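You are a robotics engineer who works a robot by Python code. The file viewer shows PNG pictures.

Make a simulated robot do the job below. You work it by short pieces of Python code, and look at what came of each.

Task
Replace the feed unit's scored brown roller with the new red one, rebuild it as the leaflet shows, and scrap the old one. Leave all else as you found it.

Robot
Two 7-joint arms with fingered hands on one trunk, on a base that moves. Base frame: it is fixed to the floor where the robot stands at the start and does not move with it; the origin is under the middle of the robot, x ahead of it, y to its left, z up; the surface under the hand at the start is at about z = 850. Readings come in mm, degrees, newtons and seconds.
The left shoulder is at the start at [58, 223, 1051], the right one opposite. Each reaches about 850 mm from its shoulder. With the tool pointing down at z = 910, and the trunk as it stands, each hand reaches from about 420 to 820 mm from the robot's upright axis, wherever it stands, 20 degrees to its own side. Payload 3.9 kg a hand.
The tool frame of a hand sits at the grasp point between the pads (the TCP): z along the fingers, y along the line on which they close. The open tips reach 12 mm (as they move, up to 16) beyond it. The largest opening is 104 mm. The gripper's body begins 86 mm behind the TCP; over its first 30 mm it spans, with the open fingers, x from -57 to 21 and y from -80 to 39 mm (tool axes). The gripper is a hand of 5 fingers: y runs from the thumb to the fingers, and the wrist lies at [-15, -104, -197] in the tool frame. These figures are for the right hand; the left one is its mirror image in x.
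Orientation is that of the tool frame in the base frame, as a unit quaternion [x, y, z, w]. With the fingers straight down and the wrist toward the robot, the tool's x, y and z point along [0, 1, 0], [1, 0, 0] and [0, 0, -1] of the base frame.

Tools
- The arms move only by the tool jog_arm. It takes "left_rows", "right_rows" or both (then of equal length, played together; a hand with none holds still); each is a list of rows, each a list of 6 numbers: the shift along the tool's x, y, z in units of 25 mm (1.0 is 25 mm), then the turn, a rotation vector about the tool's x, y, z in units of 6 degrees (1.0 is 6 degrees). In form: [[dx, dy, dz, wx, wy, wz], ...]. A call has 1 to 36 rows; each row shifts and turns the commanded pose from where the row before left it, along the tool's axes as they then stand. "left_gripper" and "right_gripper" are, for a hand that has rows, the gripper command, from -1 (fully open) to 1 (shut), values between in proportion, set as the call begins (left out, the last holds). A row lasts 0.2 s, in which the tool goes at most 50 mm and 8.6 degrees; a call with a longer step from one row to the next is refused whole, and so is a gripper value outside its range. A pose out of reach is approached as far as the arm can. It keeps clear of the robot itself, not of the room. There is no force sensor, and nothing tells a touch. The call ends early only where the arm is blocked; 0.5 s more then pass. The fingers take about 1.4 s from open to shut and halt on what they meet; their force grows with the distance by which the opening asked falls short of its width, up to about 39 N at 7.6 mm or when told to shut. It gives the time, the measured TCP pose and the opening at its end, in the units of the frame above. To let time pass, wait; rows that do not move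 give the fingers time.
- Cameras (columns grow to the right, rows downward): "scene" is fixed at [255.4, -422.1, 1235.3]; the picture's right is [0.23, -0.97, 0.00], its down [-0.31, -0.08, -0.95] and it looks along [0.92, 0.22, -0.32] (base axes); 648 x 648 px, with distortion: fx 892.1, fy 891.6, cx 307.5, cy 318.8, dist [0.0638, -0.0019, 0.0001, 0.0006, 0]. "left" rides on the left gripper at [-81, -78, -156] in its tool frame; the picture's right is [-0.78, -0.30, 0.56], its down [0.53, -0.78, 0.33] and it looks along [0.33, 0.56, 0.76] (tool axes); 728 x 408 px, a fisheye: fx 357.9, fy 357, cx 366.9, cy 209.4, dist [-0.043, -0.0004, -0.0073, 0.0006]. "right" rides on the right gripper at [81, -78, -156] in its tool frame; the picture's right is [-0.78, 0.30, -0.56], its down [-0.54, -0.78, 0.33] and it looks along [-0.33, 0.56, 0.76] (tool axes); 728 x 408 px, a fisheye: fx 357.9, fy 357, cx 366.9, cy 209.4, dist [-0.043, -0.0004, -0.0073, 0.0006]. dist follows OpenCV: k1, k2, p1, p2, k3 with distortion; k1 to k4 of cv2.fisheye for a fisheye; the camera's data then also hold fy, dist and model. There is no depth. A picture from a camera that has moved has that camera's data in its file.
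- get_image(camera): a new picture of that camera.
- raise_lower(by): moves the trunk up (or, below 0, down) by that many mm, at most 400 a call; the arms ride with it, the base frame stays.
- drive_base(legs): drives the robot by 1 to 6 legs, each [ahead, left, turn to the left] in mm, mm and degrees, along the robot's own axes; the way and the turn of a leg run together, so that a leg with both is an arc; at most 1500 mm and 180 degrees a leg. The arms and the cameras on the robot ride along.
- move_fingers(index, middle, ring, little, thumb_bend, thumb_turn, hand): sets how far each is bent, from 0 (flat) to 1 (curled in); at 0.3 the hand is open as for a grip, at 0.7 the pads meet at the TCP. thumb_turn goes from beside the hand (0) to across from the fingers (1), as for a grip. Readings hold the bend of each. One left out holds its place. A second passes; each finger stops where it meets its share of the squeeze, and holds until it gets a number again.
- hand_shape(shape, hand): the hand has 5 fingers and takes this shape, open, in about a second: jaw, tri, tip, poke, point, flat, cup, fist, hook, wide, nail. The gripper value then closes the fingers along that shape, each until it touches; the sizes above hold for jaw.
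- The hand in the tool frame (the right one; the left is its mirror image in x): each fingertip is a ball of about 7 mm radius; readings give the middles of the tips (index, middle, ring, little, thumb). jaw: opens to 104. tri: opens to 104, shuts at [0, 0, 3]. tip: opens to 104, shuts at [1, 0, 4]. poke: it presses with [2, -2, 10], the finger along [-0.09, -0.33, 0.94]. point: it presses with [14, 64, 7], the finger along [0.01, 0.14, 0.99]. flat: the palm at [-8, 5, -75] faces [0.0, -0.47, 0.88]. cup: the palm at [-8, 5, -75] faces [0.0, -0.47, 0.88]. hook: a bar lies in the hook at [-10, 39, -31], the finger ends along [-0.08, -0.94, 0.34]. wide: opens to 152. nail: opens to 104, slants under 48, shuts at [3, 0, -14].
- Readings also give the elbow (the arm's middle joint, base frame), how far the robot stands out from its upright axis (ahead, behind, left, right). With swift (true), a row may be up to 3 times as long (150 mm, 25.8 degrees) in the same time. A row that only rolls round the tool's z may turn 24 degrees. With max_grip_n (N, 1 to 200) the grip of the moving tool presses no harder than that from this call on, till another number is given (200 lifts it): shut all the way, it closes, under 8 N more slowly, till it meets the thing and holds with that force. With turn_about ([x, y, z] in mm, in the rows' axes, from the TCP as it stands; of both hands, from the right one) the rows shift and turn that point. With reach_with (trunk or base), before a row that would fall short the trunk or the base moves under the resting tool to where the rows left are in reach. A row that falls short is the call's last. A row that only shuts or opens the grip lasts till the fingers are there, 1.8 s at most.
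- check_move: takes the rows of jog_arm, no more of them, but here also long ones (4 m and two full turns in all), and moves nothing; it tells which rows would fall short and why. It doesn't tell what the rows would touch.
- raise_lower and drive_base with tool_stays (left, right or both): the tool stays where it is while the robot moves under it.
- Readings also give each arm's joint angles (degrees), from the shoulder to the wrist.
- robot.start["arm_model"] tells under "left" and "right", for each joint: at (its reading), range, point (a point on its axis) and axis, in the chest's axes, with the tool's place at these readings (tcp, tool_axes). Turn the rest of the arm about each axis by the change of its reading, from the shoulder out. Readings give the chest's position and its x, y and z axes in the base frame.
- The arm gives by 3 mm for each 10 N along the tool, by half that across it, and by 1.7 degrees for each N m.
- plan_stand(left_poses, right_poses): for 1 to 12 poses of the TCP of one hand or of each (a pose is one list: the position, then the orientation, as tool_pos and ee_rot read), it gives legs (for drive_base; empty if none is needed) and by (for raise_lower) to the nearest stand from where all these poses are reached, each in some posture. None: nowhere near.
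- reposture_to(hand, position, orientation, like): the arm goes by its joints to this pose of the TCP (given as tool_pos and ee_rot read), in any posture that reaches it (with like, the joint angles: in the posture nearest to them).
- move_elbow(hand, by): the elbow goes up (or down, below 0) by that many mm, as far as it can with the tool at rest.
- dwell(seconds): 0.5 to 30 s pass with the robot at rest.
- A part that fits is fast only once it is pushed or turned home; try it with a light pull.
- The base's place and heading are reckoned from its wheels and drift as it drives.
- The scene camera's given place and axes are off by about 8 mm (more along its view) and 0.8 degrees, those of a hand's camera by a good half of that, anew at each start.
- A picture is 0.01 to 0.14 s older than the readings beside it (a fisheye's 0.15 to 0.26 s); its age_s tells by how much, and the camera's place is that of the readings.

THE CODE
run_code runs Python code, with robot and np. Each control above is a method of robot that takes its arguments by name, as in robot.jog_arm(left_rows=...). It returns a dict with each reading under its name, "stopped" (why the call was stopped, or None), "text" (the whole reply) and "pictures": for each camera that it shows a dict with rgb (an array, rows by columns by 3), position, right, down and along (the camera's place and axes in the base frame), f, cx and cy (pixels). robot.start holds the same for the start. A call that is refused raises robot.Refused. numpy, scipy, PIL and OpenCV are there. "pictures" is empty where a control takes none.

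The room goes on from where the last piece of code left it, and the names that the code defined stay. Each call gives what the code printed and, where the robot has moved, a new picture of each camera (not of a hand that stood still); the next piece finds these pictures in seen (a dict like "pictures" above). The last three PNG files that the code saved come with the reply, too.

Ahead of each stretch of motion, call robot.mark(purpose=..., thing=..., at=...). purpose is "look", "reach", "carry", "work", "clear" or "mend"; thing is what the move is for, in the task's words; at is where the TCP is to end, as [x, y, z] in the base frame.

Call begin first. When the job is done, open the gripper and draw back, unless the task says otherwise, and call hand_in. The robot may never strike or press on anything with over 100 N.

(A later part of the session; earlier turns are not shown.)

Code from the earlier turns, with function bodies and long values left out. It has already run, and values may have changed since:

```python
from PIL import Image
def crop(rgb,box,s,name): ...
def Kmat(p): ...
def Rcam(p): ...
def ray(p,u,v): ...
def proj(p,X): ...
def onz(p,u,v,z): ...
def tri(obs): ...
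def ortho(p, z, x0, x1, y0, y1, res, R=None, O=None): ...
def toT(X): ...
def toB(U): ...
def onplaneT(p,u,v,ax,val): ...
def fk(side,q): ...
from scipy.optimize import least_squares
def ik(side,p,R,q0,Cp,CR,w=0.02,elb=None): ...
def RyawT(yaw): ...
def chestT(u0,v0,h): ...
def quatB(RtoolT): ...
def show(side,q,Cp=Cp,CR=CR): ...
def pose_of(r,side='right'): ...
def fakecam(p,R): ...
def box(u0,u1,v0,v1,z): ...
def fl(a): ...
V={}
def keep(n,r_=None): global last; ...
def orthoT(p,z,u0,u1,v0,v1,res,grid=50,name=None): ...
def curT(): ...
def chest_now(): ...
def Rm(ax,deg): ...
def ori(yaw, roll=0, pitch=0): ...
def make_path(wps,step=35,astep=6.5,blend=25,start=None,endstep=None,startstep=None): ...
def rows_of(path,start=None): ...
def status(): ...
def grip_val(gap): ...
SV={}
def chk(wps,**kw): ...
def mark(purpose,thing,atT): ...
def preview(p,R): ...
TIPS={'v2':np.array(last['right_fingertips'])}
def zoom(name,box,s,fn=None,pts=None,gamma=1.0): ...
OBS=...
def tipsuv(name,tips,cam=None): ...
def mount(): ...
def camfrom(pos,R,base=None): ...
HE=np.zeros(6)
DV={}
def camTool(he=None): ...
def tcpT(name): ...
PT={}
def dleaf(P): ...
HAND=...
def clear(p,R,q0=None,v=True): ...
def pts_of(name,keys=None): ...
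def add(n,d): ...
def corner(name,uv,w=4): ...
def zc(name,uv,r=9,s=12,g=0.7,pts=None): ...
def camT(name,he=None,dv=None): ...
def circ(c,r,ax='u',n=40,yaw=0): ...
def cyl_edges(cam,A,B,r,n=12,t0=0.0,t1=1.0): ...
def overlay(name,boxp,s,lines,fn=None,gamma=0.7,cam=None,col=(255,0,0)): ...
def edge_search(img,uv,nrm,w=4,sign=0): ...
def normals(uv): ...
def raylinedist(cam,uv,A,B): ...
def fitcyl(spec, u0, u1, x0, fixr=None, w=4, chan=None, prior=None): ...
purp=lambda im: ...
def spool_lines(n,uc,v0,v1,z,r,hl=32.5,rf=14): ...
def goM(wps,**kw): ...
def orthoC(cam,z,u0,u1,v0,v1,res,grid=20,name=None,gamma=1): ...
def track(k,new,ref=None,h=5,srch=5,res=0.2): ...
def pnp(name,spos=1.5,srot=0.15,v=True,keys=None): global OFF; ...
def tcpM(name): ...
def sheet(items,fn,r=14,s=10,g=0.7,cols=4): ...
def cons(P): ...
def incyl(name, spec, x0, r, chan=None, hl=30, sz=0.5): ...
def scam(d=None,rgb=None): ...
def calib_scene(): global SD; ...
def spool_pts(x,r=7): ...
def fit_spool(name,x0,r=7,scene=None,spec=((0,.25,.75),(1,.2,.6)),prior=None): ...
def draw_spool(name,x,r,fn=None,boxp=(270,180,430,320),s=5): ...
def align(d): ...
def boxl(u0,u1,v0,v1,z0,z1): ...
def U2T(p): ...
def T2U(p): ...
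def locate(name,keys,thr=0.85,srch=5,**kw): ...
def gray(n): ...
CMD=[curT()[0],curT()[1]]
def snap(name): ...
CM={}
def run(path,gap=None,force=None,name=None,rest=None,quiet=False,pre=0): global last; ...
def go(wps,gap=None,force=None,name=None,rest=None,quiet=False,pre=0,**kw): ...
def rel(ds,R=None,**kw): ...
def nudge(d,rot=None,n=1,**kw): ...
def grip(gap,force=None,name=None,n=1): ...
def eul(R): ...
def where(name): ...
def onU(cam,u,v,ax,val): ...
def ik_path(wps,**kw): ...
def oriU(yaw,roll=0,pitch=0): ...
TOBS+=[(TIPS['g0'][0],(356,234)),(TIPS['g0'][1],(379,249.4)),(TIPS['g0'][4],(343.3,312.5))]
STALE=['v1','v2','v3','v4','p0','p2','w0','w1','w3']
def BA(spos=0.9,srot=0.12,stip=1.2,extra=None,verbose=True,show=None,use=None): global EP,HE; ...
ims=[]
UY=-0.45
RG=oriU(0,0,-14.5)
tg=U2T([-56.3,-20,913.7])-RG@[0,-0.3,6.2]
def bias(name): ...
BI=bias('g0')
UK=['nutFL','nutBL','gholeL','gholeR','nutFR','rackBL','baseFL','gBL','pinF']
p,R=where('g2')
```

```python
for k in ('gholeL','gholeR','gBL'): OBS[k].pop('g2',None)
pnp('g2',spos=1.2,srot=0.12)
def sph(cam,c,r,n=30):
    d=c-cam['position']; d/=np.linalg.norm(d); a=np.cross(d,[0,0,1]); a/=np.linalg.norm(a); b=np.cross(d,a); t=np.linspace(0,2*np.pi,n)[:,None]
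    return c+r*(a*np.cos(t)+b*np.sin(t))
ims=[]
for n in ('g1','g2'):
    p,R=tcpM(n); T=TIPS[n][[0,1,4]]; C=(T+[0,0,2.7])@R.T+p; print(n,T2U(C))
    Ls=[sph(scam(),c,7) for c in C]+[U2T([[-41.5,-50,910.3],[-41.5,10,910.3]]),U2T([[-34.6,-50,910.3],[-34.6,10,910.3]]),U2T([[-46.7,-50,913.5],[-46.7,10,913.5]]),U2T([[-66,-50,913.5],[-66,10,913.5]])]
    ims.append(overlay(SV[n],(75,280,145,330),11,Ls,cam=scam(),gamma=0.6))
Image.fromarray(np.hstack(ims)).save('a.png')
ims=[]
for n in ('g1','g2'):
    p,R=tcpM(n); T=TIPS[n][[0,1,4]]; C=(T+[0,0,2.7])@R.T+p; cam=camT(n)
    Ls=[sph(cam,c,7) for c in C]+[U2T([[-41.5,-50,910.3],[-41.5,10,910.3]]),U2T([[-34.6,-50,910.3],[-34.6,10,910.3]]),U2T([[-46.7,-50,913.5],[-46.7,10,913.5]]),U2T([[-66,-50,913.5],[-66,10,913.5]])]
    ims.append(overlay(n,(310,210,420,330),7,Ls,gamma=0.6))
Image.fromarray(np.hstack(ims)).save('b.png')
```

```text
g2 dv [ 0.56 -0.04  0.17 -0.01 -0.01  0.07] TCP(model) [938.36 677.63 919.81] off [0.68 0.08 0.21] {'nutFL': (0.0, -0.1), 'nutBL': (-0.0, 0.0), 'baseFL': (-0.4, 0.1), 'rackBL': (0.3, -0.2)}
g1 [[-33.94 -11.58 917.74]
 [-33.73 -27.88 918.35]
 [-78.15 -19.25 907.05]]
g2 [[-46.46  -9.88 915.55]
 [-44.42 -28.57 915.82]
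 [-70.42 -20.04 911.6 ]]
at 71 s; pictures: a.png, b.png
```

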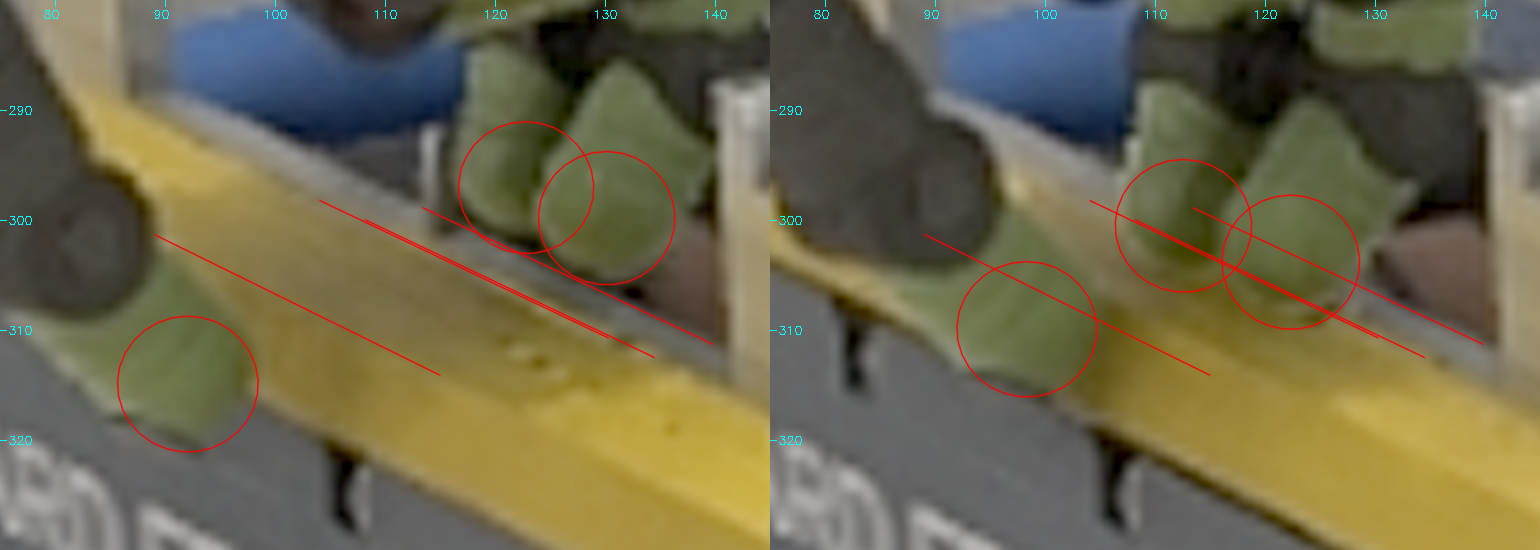

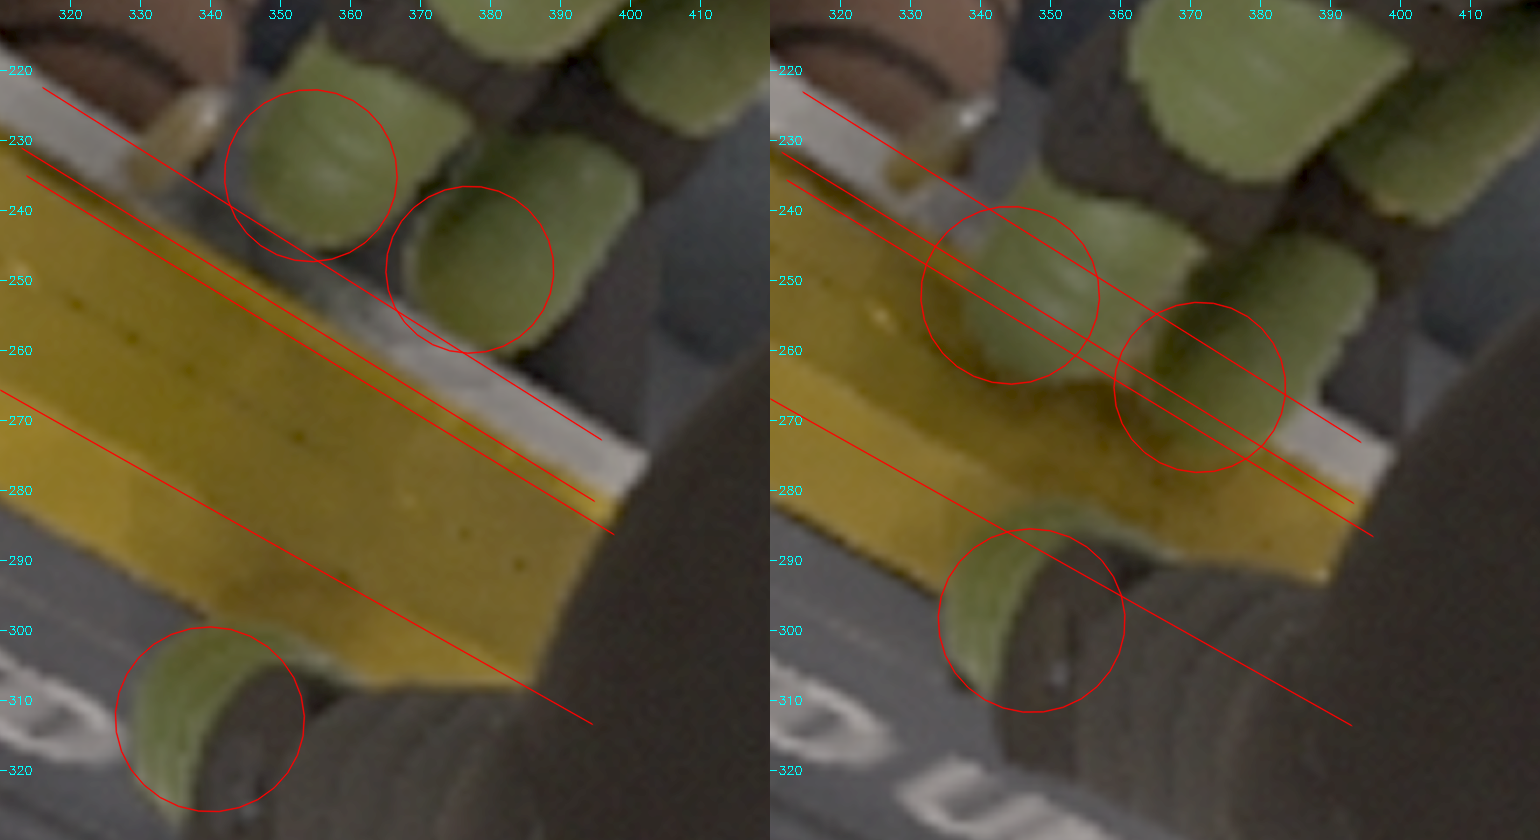

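```python
mark('clear','yellow guard',[938,677,960])
grip(36,name='g3')
NUT={'FR':U2T([-37.8,-145,0]),'BR':U2T([37.8,-145,0]),'BL':U2T([37.8,145,0]),'FL':U2T([-37.8,145,0])}
RN={'FR':oriU(-10,0),'BR':oriU(-15,-7),'BL':oriU(30),'FL':oriU(20)}
def nut_tcp(k,zc=919.8,xy=None): return (NUT[k] if xy is None else np.r_[xy,0])+[0,0,zc]-RN[k]@[0,0.5,5.8]
for k in NUT: clear(nut_tcp(k),RN[k])
for p_,R_ in [([835,455,866],RN['FR']),([785,455,866],RN['BR']),([850,870,866],RN['BL']),([790,870,866],RN['FL'])]: clear(p_,R_)
BI=bias('g1'); t=nut_tcp('FR')
w=[(CMD[0]+[-3,0,50],None),(t-BI+[-5,5,50],RN['FR']),(t-BI+[0,0,22],RN['FR'])]
ik_path(w)
mark('reach','front right nut',t)
go(w,step=35,blend=25,name='n0')
UK=['nutFL','nutBL','gholeL','gholeR','nutFR','nutBR','rackBL','rackBR','baseFL','baseFR','gBL','pinF']
locate('n0',UK,thr=0.8,spos=1.5); where('n0')
def nutl(c,z0=910.3): return [circ([c[0],c[1],z0+14.6],11,'z'),circ([c[0],c[1],z0+4.6],11,'z'),circ([c[0],c[1],z0+14.6],3,'z')]
overlay('n0',(200,130,460,380),4,nutl(NUT['FR'])+nutl(NUT['BR'])+[PT[k][None] for k in UK],'a.png',gamma=0.7);
```

```text
t 73.3 TCP [937.59 676.99 919.6 ] yaw/roll/pitch [ -0.39   0.16 -14.5 ] gap 36.4 stopped None
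  q [47.7, 68.8, -57.3, 105.4, 21.9, -85.3, 92.2] elbow [ 752.3  364.6 1115.2] chest [ 242.89  548.27 1198.7 ]
  tips [[8.0, 25.2, 3.5], [-8.8, 24.8, 4.5], [-24.5, -6.8, -55.6], [-35.1, -8.0, -61.5], [0.7, -26.3, 2.4]] [0.56, 0.56, 0.95, 0.96, 0.56, 1.0]
  read-cmd [-0.02 -0.54  3.12] [0.26 0.   0.11]
p [956.77 552.19 925.6 ] q [ 46.  87. -57. 103.  48. -75.  89.] err 0.0 elb [ 730.  285. 1182.] leaf hand 3 arm 135 wall 100
p [1032.38  552.35  925.54] q [ 51.  73. -52.  80.  40. -83.  75.] err 0.0 elb [ 751.  344. 1137.] leaf hand 25 arm 90 wall 25
p [1034.7   841.25  925.6 ] q [ 71.  37. -52.  40.  45. -59.  25.] err 0.0 elb [ 747.  553. 1116.] leaf hand 251 arm 183 wall 17
p [959.07 841.93 925.6 ] q [ 65.  43. -57.  67.  37. -73.  55.] err 0.0 elb [ 753.  512. 1099.] leaf hand 288 arm 177 wall 23
p [835 455 866] q [ 41. 106. -81. 128.  32. -62. 118.] err 0.0 elb [ 682.  228. 1254.] leaf hand 35 arm 200 wall 222
p [785 455 866] q [ 38. 100. -77. 136.  32. -82. 124.] err 0.0 elb [ 700.  244. 1233.] leaf hand 79 arm 241 wall 272
p [850 870 866] q [ 58.  43. -62.  83.  33. -73.  64.] err 0.0 elb [ 743.  503. 1067.] leaf hand 328 arm 172 wall 13
p [790 870 866] q [ 56.  39. -63.  92.  27. -87.  80.] err 0.0 elb [ 733.  520. 1053.] leaf hand 348 arm 176 wall -5
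8 rows; leaflet 6 wall 101 ikerr 0.0 end q [ 47.  88. -54. 104.  49. -78.  87.] elbow [ 729.  282. 1187.]
t 75.5 TCP [955.28 550.95 947.3 ] yaw/roll/pitch [-10.28   0.32   0.07] gap 36.4 stopped None
  q [44.2, 89.1, -52.0, 104.8, 49.6, -77.2, 87.6] elbow [ 729.04  279.6  1190.8 ] chest [ 242.93  547.69 1198.7 ]
  tips [[8.0, 25.2, 3.5], [-8.8, 24.8, 4.5], [-24.5, -6.8, -55.6], [-35.1, -8.0, -61.5], [0.7, -26.3, 2.4]] [0.56, 0.56, 0.95, 0.96, 0.56, 1.0]
  read-cmd [-0.56 -0.91  1.94] [0.32 0.07 0.17]
{'nutBL': 0, 'gholeR': 0.88, 'nutFR': 0.93, 'nutBR': 0.88, 'baseFR': 0.97, 'pinF': 0}
n0 dv [ 1.73  0.4  -0.79 -0.07  0.13 -0.01] TCP(model) [956.67 551.17 946.48] off [ 1.39  0.22 -0.82] {'gholeR': (-0.1, -0.7), 'nutFR': (0.1, 0.1), 'nutBR': (-0.3, 0.2), 'baseFR': (0.3, 0.4)}
n0 true [956.67 551.17 946.48] [-10.29   0.25   0.19] true-cmd [ 0.83 -0.7   1.12] [0.25 0.19 0.16]
at 75 s; pictures: scene, right, a.png
```

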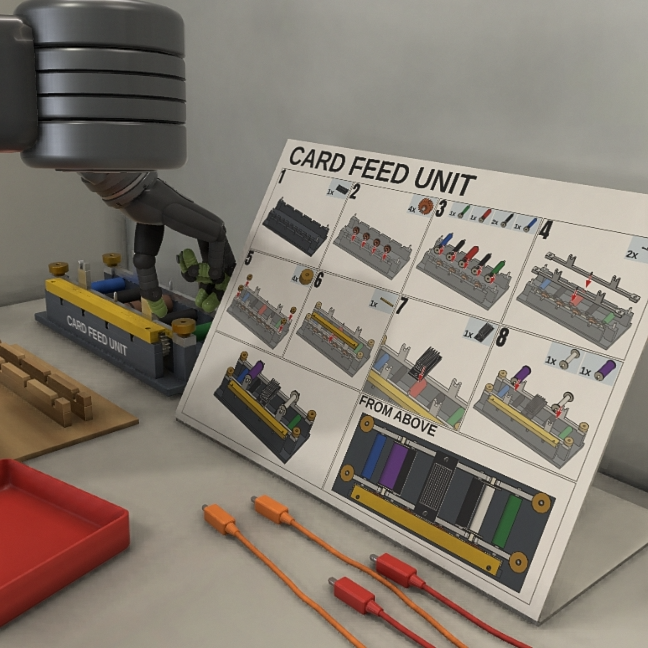

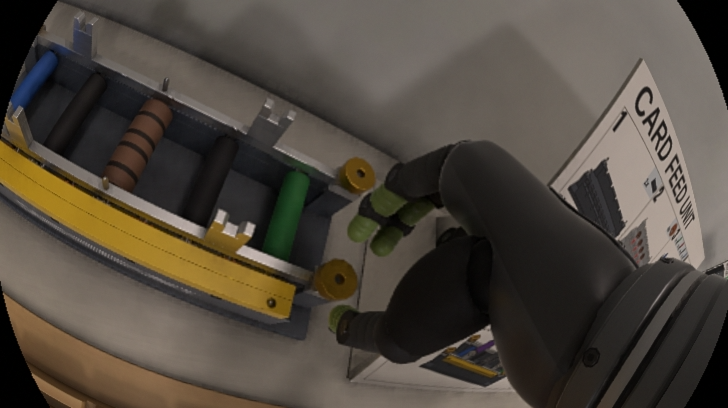

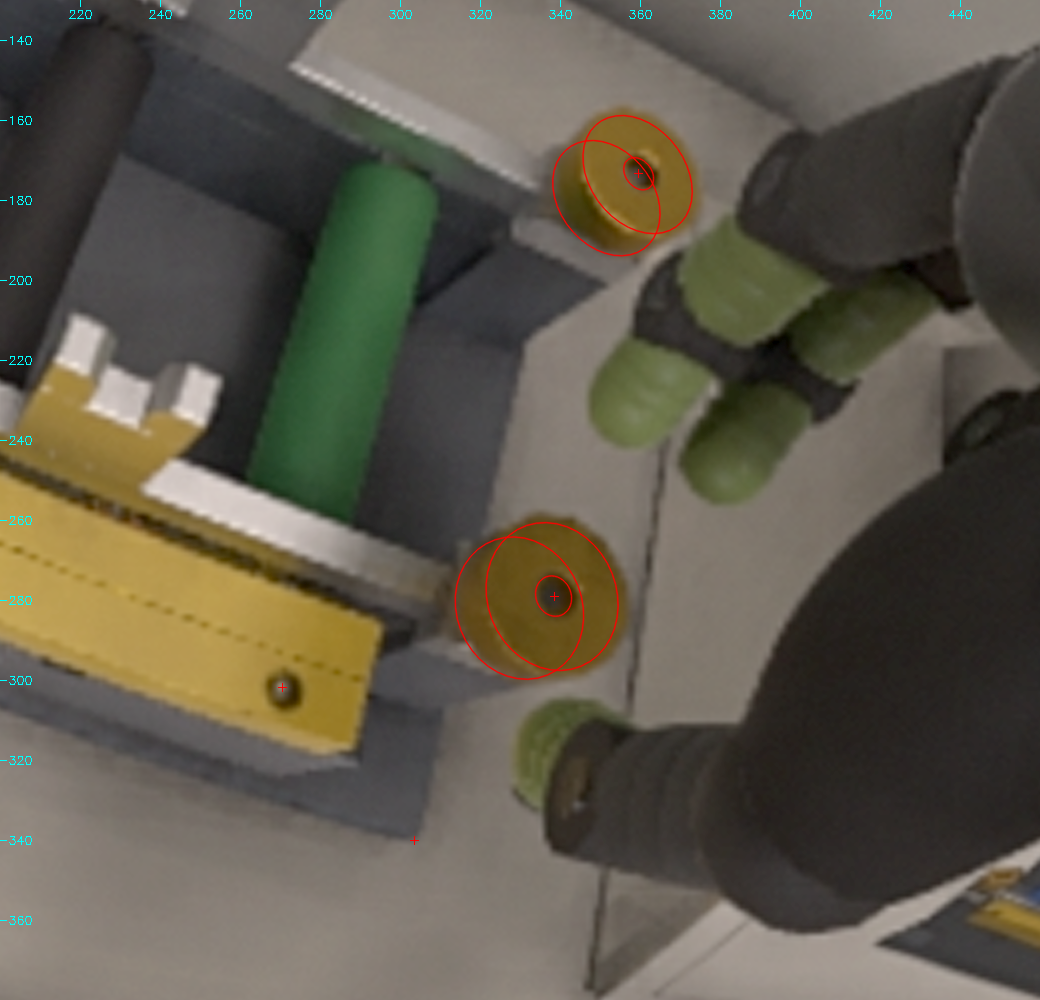

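```python
print(tri([(scam(),288.3,139),(camT('n0'),641.5,58.5),(camT('g0'),656,172),(camT('g1'),673,156)]))
print(tri([(scam(),173.6,415),(camT('n0'),348,378),(camT('w0'),125,354),(camT('w2'),122,355)]))
print(tri([(scam(),138.4,419),(camT('w0'),*OBS['rackBR']['w0'])]))
p,R=tcpM('n0'); H=HAND[:,:3]@R.T+p
overlay(SV['n0'],(60,150,300,380),4,[sph(scam(),h,r_) for h,r_ in zip(H,HAND[:,3])],'a.png',cam=scam(),gamma=0.7)
zoom('n0',(520,40,728,300),3,'b.png');
```

```text
(array([1052.58,  494.8 , 1113.79]), [array([-0. , -0.3]), array([ 0.3, -1.3]), array([-1.1,  0.5]), array([0.6, 0.6])])
(array([903.8 , 492.71, 853.33]), [array([ 0.5, -0.3]), array([-1.4,  0.2]), array([ 0.2, -1.2]), array([-0.7,  2.3])])
(array([871.51, 506.03, 853.64]), [array([ 0.3, -0. ]), array([-0.2, -0.3])])
at 75 s; pictures: a.png, b.png
```

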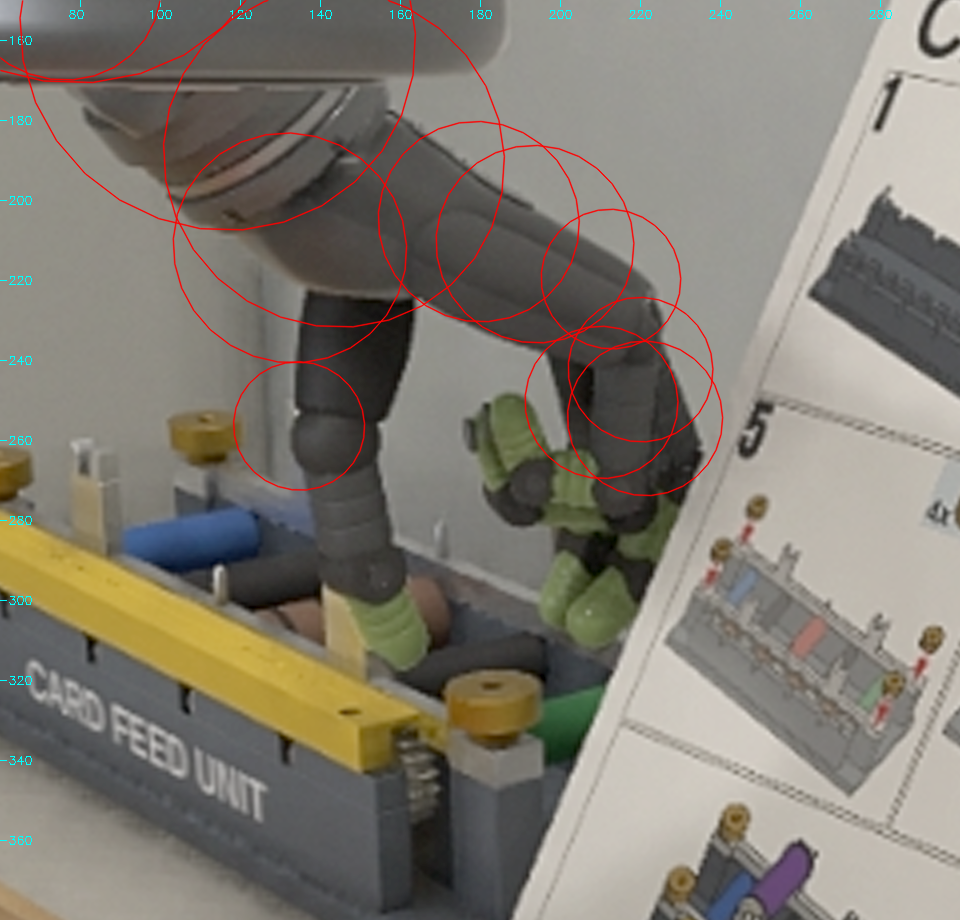

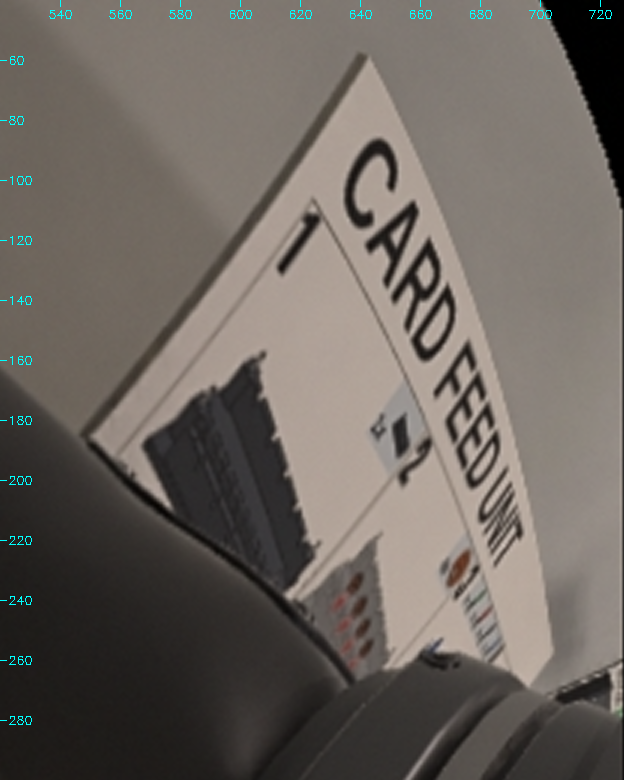

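```python
LEAF=np.array([[902,494,851],[1053,495,1115],[1053,72,1115],[902,72,851.]])
HAND=np.array([[9,45,-55,12],[-9,47,-55,12],[-46,22,-55,12],[-47,22,-95,12],[-28,28,-55,12],[-25,25,-100,15],[5,25,-100,16],[-42,-10,-115,17],[-38,-45,-130,20],[0,-50,-55,14],[0,-45,-100,24],[-15,-70,-155,40],[-15,-104,-197,50],[81,-78,-156,25]])
RN['FR']=oriU(25,-4)
def nut_tcp(k,zc=920.3,xy=None): return (NUT[k] if xy is None else np.r_[xy,0])+[0,0,zc]-RN[k]@[0,0.6,5.6]
t=nut_tcp('FR'); BI=bias('n0')
w=[(t-BI+[0,1,18],RN['FR']),(t-BI,RN['FR'])]
clear(t,RN['FR']); clear(nut_tcp('BR'),RN['BR']); print(ik_path(w,step=20,astep=8))
for ya in (0,10,20): clear(t+[0,0,21],oriU(ya,-2))
```

```text
p [956.72 552.24 925.9 ] q [ 41.  94. -56. 101.  59. -51.  52.] err 0.0 elb [ 716.  261. 1211.] leaf hand 19 arm 117 wall 97
p [1032.29  552.35  925.84] q [ 53.  74. -54.  80.  41. -83.  75.] err 0.0 elb [ 752.  344. 1140.] leaf hand 17 arm 94 wall 22
8 rows; leaflet 3 wall 96 ikerr 0.0 end q [ 41.  94. -56. 101.  59. -51.  52.] elbow [ 716.  261. 1210.]
[np.float64(3.4127799387198987), np.float64(95.97275713869806), np.float64(0.0021209499141668716)]
p [956.72 552.24 946.9 ] q [ 44.  90. -52. 104.  51. -72.  78.] err 0.0 elb [ 725.  275. 1194.] leaf hand 4 arm 146 wall 96
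p [956.72 552.24 946.9 ] q [ 43.  93. -54. 104.  54. -62.  68.] err 0.0 elb [ 718.  265. 1207.] leaf hand 6 arm 139 wall 95
p [956.72 552.24 946.9 ] q [ 43.  96. -55. 103.  59. -54.  57.] err 0.0 elb [ 712.  257. 1217.] leaf hand 12 arm 131 wall 96
at 75 s; pictures: none, as the robot has not moved
```

```python
w=[(t-BI+[-2,4,21],RN['FR']),(t-BI+[0,0,12],RN['FR']),(t-BI,RN['FR'])]
go(w,step=20,astep=8,blend=6,name='n1',gap=38)
def addnut(name,k,c=None,z0=910.3,r=12,arc=None,show=True):
    # fit the top rim of a nut (level, known height) by its edge; returns xy
    cam=camT(name); img=V[name][0]['rgb'].astype(float); c=np.array((NUT[k] if c is None else c)[:2],float)
    ch=(img[...,0:1]-img[...,2:3])
    for it in range(3):
        P=circ([c[0],c[1],z0+14.6],r,'z',48)[:-1]; far=((P[:,:2]-c)@(c-cam['position'][:2]))>0
        Pb=circ([c[0],c[1],z0+6],r,'z',48)[:-1]; PP=np.where(far[:,None],P,Pb); uv=proj(cam,PP); n=np.where(far[:,None],normals(proj(cam,P)),normals(proj(cam,Pb)))
        e,s=edge_search(ch,uv,n,3.5 if it==0 else 2); ok=s>0.4*np.percentile(s,80)
        f=lambda d: ((proj(cam,PP+[d[0],d[1],0])-e)*n).sum(1)[ok]
        sol=least_squares(f,[0,0],loss='cauchy',f_scale=0.5); c=c+sol.x
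    print(name,k,'nut at',c,'n',ok.sum(),'mad',np.median(np.abs(f(sol.x))).round(2)); return c
locate('n1',UK,thr=0.8,spos=1.5); p,R=where('n1'); c=addnut('n1','FR'); print('nut in tool',R.T@(np.r_[c,920.3]-p))
def nutl(c,z0=910.3): return [circ([c[0],c[1],z0+14.6],12,'z'),circ([c[0],c[1],z0+6],12,'z'),circ([c[0],c[1],z0+14.6],3,'z')]
overlay('n1',(280,190,430,350),6,nutl(c),'a.png',gamma=0.7);
```

```text
t 77.5 TCP [954.62 552.07 926.6 ] yaw/roll/pitch [24.67 -3.92 -0.  ] gap 38.4 stopped None
  q [40.0, 95.2, -55.3, 102.2, 59.3, -50.1, 52.4] elbow [ 716.41  265.55 1215.1 ] chest [ 244.25  547.03 1200.1 ]
  tips [[8.0, 26.3, 3.9], [-8.7, 25.7, 3.9], [-24.5, -6.8, -55.6], [-35.1, -8.0, -61.5], [-0.9, -27.4, 2.7]] [0.56, 0.55, 0.95, 0.96, 0.56, 1.0]
  read-cmd [-1.27 -0.87  1.81] [ 0.08 -0.03  0.12]
{'gholeR': 0.86, 'nutFR': 0.89, 'nutBR': 0, 'rackBL': 0.97, 'baseFR': 0.94, 'pinF': 0.64}
n1 dv [ 1.56  0.63  0.91 -0.1  -0.15  0.37] TCP(model) [956.89 553.12 927.86] off [2.27 1.05 1.26] {'gholeR': (0.1, -1.1), 'rackBL': (-0.3, 0.0), 'nutFR': (-0.6, 0.7), 'baseFR': (1.1, 0.0)}
n1 true [956.89 553.12 927.86] [25.05 -4.02 -0.18] true-cmd [1.   0.18 3.07] [-0.02 -0.17  0.5 ]
n1 FR nut at [958.08 551.8 ] n 48 mad 0.2
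nut in tool [-1.21  0.72  7.64]
at 78 s; pictures: scene, right, a.png
```

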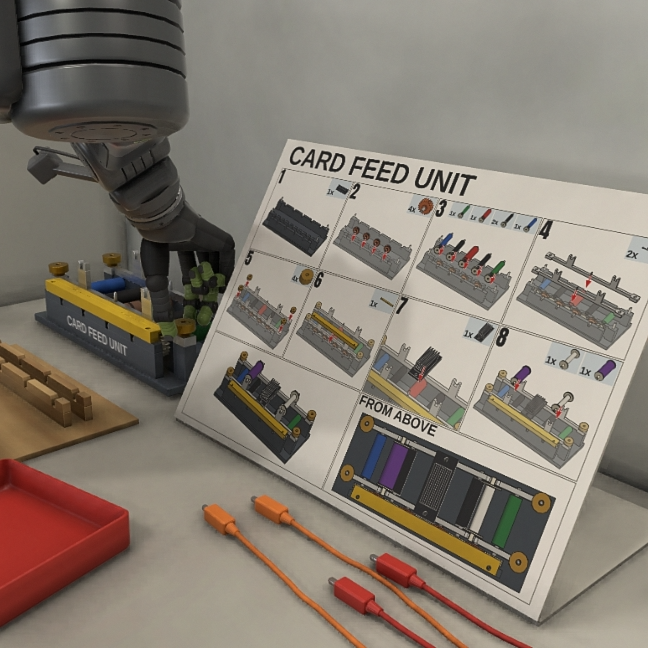

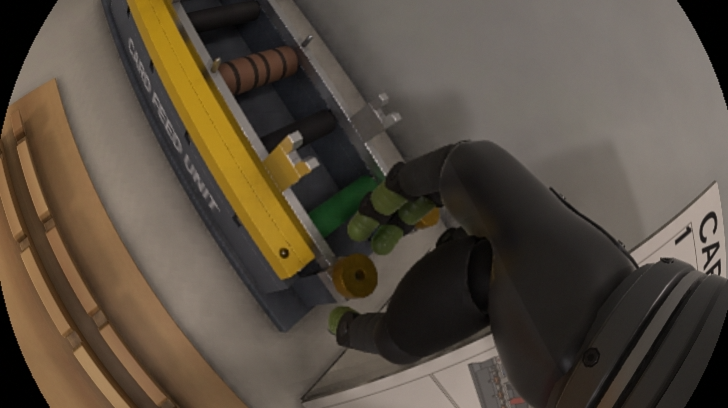

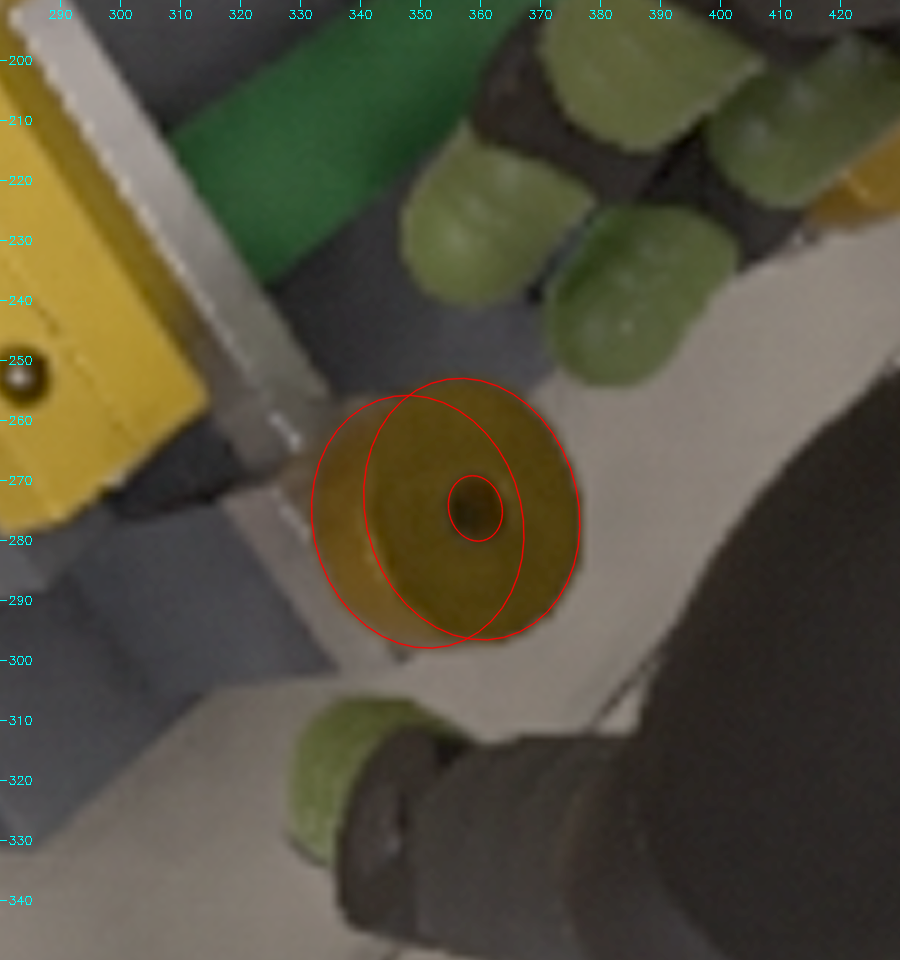

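```python
nudge([0.4,-0.8,-2.0],quiet=True,gap=30)
grip(10,force=14,name='n2')
mark('work','front right nut',t+[0,0,4])
nudge([0,0,4],n=2,name='n3')
Image.fromarray(np.hstack([zoom(n,(280,200,420,340),5,gamma=0.7) for n in ('n2','n3')])).save('a.png')
Image.fromarray(np.hstack([zoom(SV[n],(145,295,225,365),9,gamma=0.7) for n in ('n2','n3')])).save('b.png')
```

```text
t 79.8 TCP [954.58 551.43 924.5 ] yaw/roll/pitch [24.67 -3.92 -0.  ] gap 17.1 stopped None
  q [39.9, 95.1, -55.4, 101.9, 59.2, -49.8, 52.4] elbow [ 716.41  265.55 1215.1 ] chest [ 244.14  546.83 1200.1 ]
  tips [[9.8, 15.0, 3.8], [-9.3, 13.5, 4.1], [-24.7, -7.4, -60.6], [-35.7, -7.8, -65.9], [-0.5, -16.9, 3.3]] [0.64, 0.65, 0.98, 0.99, 0.63, 1.0]
  read-cmd [-1.71 -0.71  1.71] [ 0.08 -0.03  0.12]
t 80.8 TCP [956.36 550.97 926.7 ] yaw/roll/pitch [24.58 -3.92  0.  ] gap 15.7 stopped None
  q [39.9, 95.3, -55.3, 102.1, 59.4, -49.9, 52.3] elbow [ 716.15  260.86 1219.6 ] chest [ 244.83  547.07 1200.  ]
  tips [[9.8, 15.0, 3.8], [-10.4, 13.8, 3.6], [-25.3, -4.9, -65.5], [-37.2, -6.8, -70.1], [-0.5, -16.9, 3.3]] [0.64, 0.65, 1.0, 1.0, 0.63, 1.0]
  read-cmd [ 0.07 -1.17 -0.09] [ 0.08 -0.03  0.04]
at 81 s; pictures: scene, right, a.png, b.png
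```

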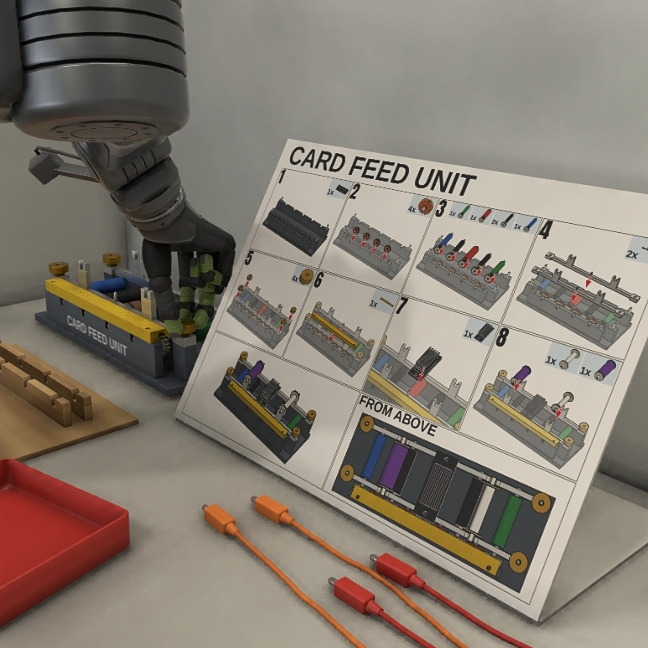

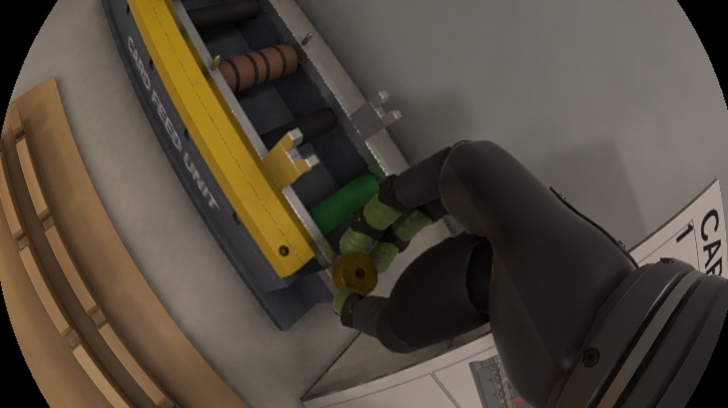

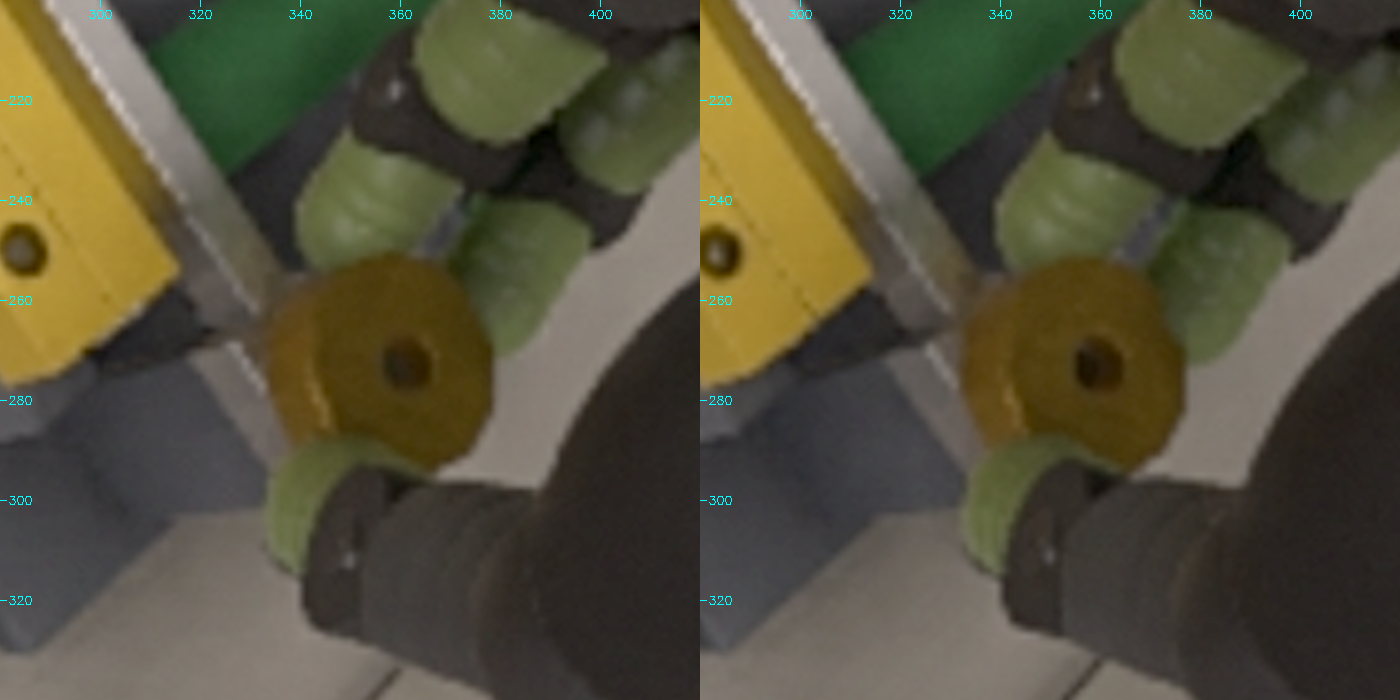

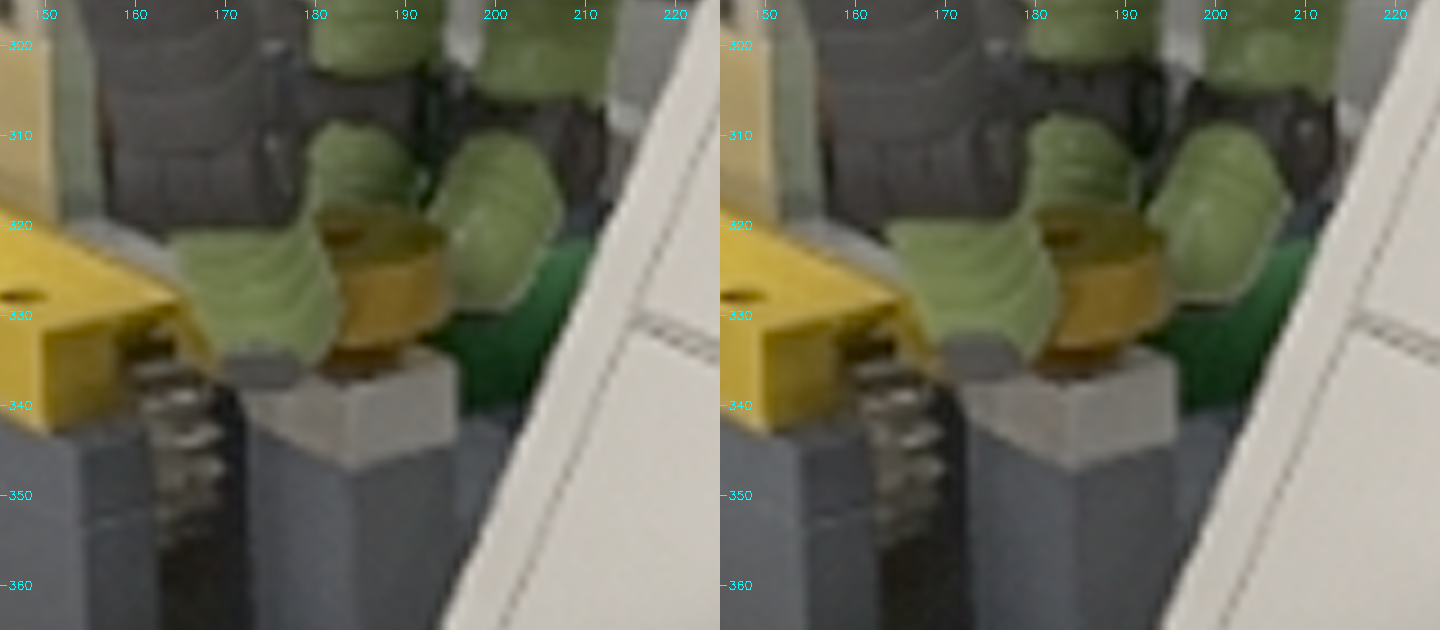

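```python
locate('n3',UK,thr=0.8,spos=1.5); where('n3')
def turn_path(c,deg,dz=0,step=8,start=None):
    p,R=CMD if start is None else start; n=max(1,int(np.ceil(abs(deg)/step))); c=np.r_[c[:2],0]
    return [(Rm('z',deg*k/n)@(p-c)+c+[0,0,dz*k/n],Rm('z',deg*k/n)@R) for k in range(1,n+1)]
cN=NUT['FR']-bias('n1')
for a in (0,15,30,45,60):
    p_,R_=turn_path(cN,a+1e-3)[-1]; clear(p_,R_)
```

```text
{'gholeR': 0.97, 'nutFR': 0.95, 'nutBR': 0, 'rackBL': 0.99, 'baseFR': 0.99, 'pinF': 0.66}
n3 dv [ 0.03  0.73 -0.2  -0.1  -0.05  0.38] TCP(model) [956.85 552.11 926.68] off [ 0.49  1.14 -0.02] {'gholeR': (0.1, -1.0), 'rackBL': (-0.3, 0.1), 'nutFR': (-0.6, 0.7), 'baseFR': (1.0, -0.0)}
n3 true [956.85 552.11 926.68] [24.96 -4.02 -0.08] true-cmd [ 0.56 -0.03 -0.11] [-0.03 -0.08  0.41]
p [956.29 552.14 926.79] q [ 40.  95. -55. 102.  59. -50.  52.] err 0.0 elb [ 717.  260. 1213.] leaf hand 19 arm 118 wall 97
p [956.24 552.14 926.79] q [ 40.  97. -56.  99.  72. -40.  29.] err 0.0 elb [ 712.  255. 1222.] leaf hand 26 arm 105 wall 98
p [956.18 552.12 926.79] q [ 42.  97. -59.  94.  90. -36.  -1.] err 0.0 elb [ 711.  253. 1221.] leaf hand 25 arm 88 wall 96
p [956.13 552.09 926.79] q [ 46.  95. -62.  88. 109. -40. -31.] err 0.0 elb [ 715.  257. 1213.] leaf hand 25 arm 68 wall 96
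p [956.09 552.05 926.79] q [ 45.  92. -58.  81. 121. -49. -56.] err 0.0 elb [ 722.  267. 1202.] leaf hand 13 arm 47 wall 99
at 81 s; pictures: none, as the robot has not moved
```

```python
run(turn_path(cN,32,-1.0,step=6.5),force=20,name='n4')
Image.fromarray(np.hstack([zoom(n,(280,200,420,340),5,gamma=0.7) for n in ('n3','n4')])).save('a.png')
Image.fromarray(np.hstack([zoom(SV[n],(145,295,225,365),9,gamma=0.7) for n in ('n3','n4')])).save('b.png')
locate('n4',UK,thr=0.8,spos=1.5); where('n4');
```

```text
t 82.3 TCP [956.84 550.81 926.6 ] yaw/roll/pitch [56.65 -3.07 -1.99] gap 14.3 stopped None
  q [39.2, 97.5, -57.1, 93.7, 94.9, -35.1, -5.9] elbow [ 710.76  257.22 1227.2 ] chest [ 244.61  547.04 1200.1 ]
  tips [[9.8, 15.0, 3.8], [-9.2, 12.8, 4.2], [-24.7, -3.4, -64.6], [-37.2, -6.8, -70.1], [1.5, -15.7, 2.6]] [0.64, 0.66, 1.0, 1.0, 0.63, 1.0]
  read-cmd [ 0.67 -1.31  0.81] [0.34 0.11 0.05]
{'gholeR': 0.96, 'nutFR': 0.71, 'nutBR': 0.01, 'rackBL': 0.93, 'rackBR': 0.93, 'baseFR': 0.94, 'pinF': 0.77}
n4 dv [ 0.87  1.41 -1.43  0.07 -0.04 -0.24] TCP(model) [957.89 551.93 925.27] off [ 1.05  1.11 -1.33] {'gholeR': (0.1, 0.4), 'rackBL': (-0.1, 0.2), 'rackBR': (-2.1, -0.1), 'baseFR': (1.4, -0.5)}
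n4 true [957.89 551.93 925.27] [56.41 -3.01 -2.02] true-cmd [ 1.71 -0.19 -0.51] [ 0.41  0.06 -0.19]
at 82 s; pictures: scene, right, a.png, b.png
```

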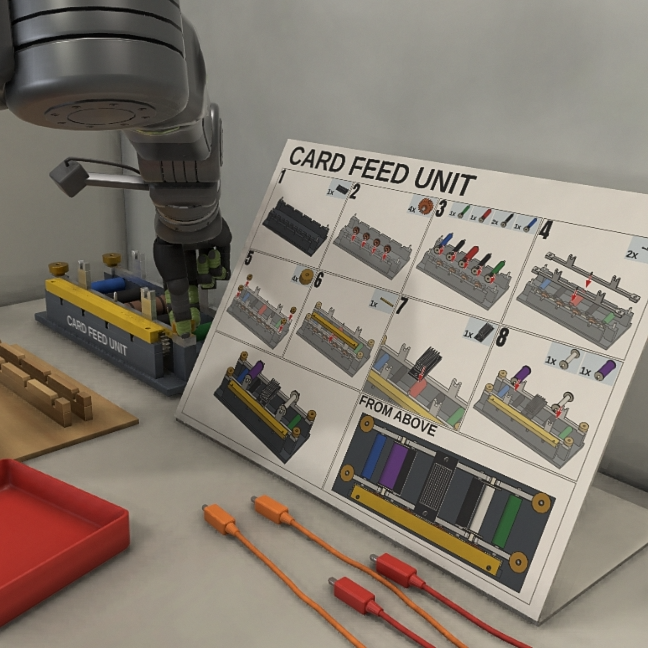

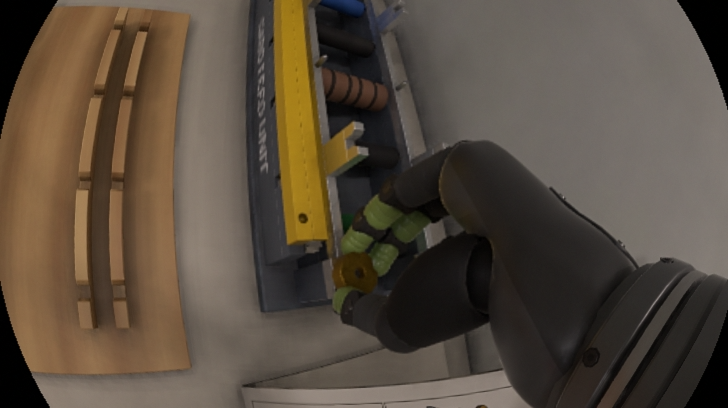

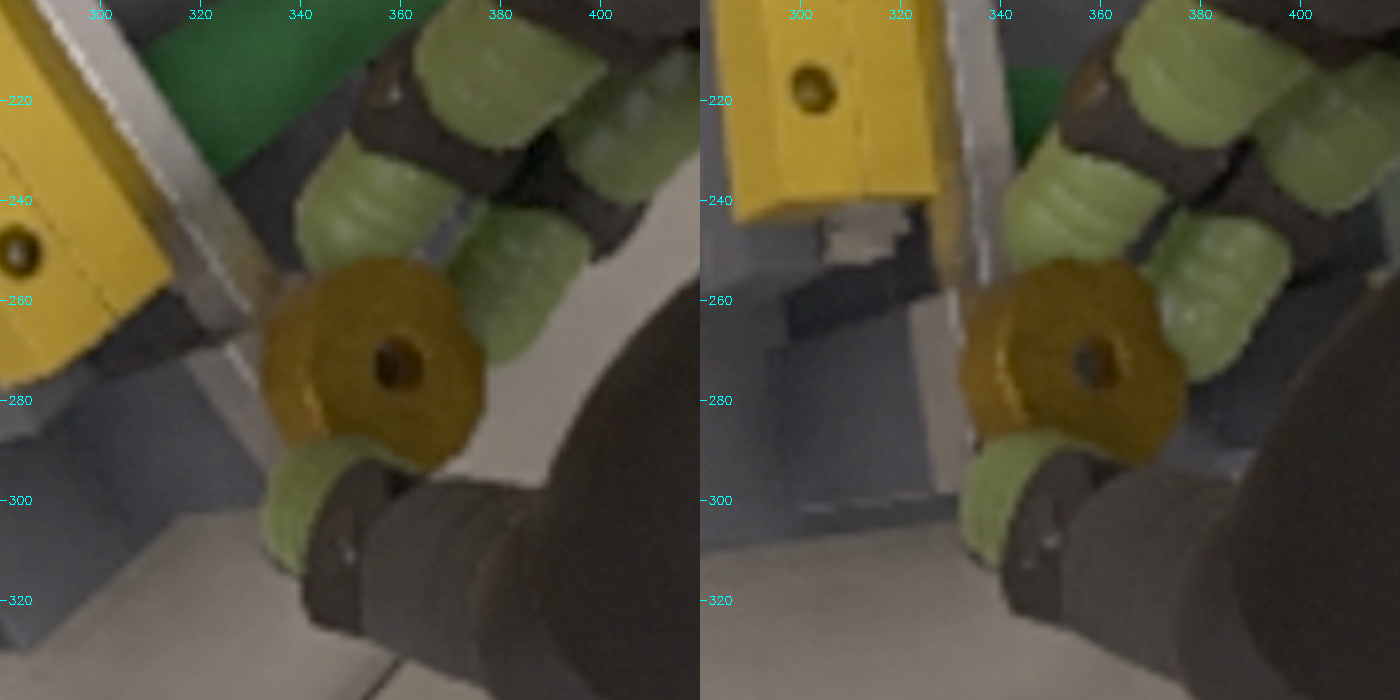

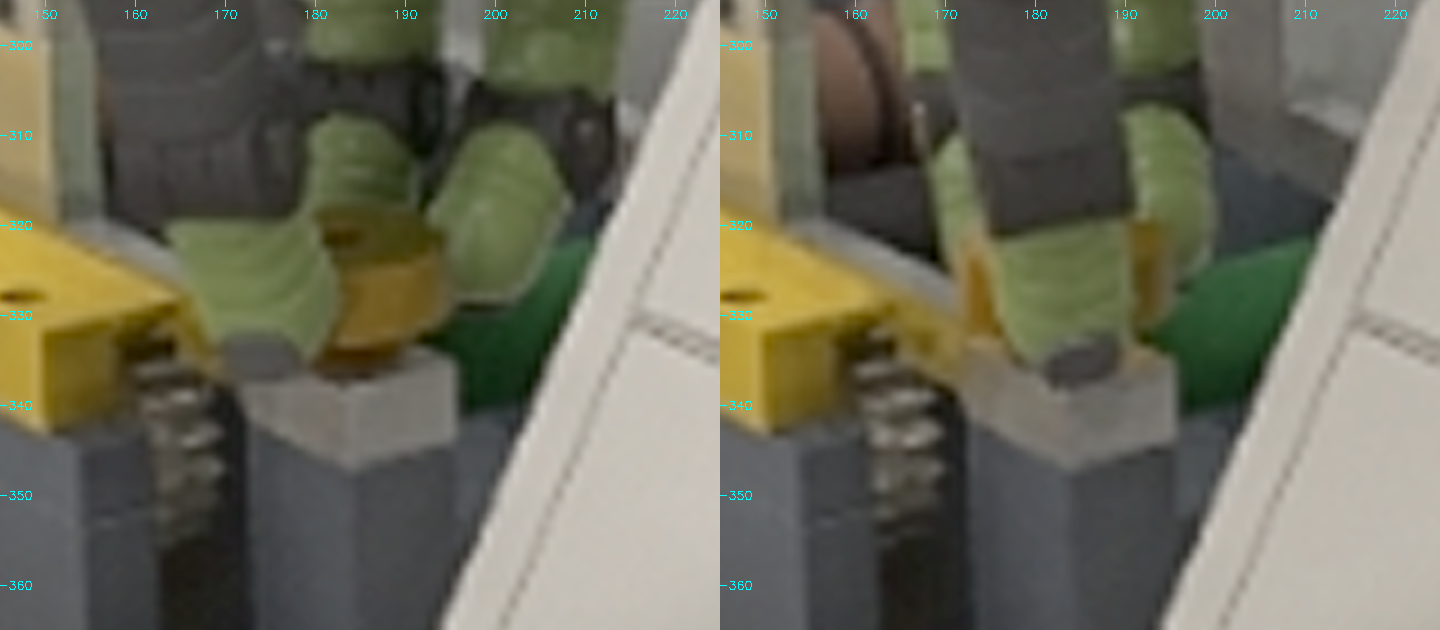

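```python
nudge([0,0,4.5],n=2,name='n5')
Image.fromarray(np.hstack([zoom(n,(280,200,420,340),5,gamma=0.7) for n in ('n4','n5')])).save('a.png')
Image.fromarray(np.hstack([zoom(SV[n],(135,295,225,405),8,gamma=0.7) for n in ('n4','n5')])).save('b.png')
locate('n5',UK,thr=0.8,spos=1.5); where('n5');
```

```text
t 83.2 TCP [955.37 551.87 926.7 ] yaw/roll/pitch [56.55 -3.07 -1.87] gap 14.1 stopped None
  q [39.3, 97.7, -57.0, 93.9, 94.8, -35.4, -5.6] elbow [ 709.44  259.47 1226.2 ] chest [ 246.67  546.52 1198.7 ]
  tips [[9.8, 15.0, 3.8], [-9.2, 12.8, 4.2], [-24.7, -3.4, -64.6], [-37.2, -6.8, -70.1], [1.5, -15.7, 2.6]] [0.64, 0.66, 1.0, 1.0, 0.63, 1.0]
  read-cmd [-0.8  -0.25 -3.59] [ 0.34  0.22 -0.05]
{'gholeR': 0.99, 'nutFR': 0.75, 'nutBR': -0.02, 'rackBL': 0.98, 'rackBR': 0.97, 'baseFR': 0.99, 'pinF': 0.73}
n5 dv [ 1.81 -0.37 -0.14 -0.07 -0.06  0.24] TCP(model) [957.28 551.78 926.65] off [ 1.9  -0.09 -0.05] {'gholeR': (0.3, 0.6), 'rackBL': (-0.6, 0.2), 'rackBR': (-1.1, -0.1), 'baseFR': (1.5, -0.8)}
n5 true [957.28 551.78 926.65] [56.79 -3.13 -1.94] true-cmd [ 1.1  -0.34 -3.63] [0.27 0.16 0.19]
at 83 s; pictures: scene, a.png, b.png
```

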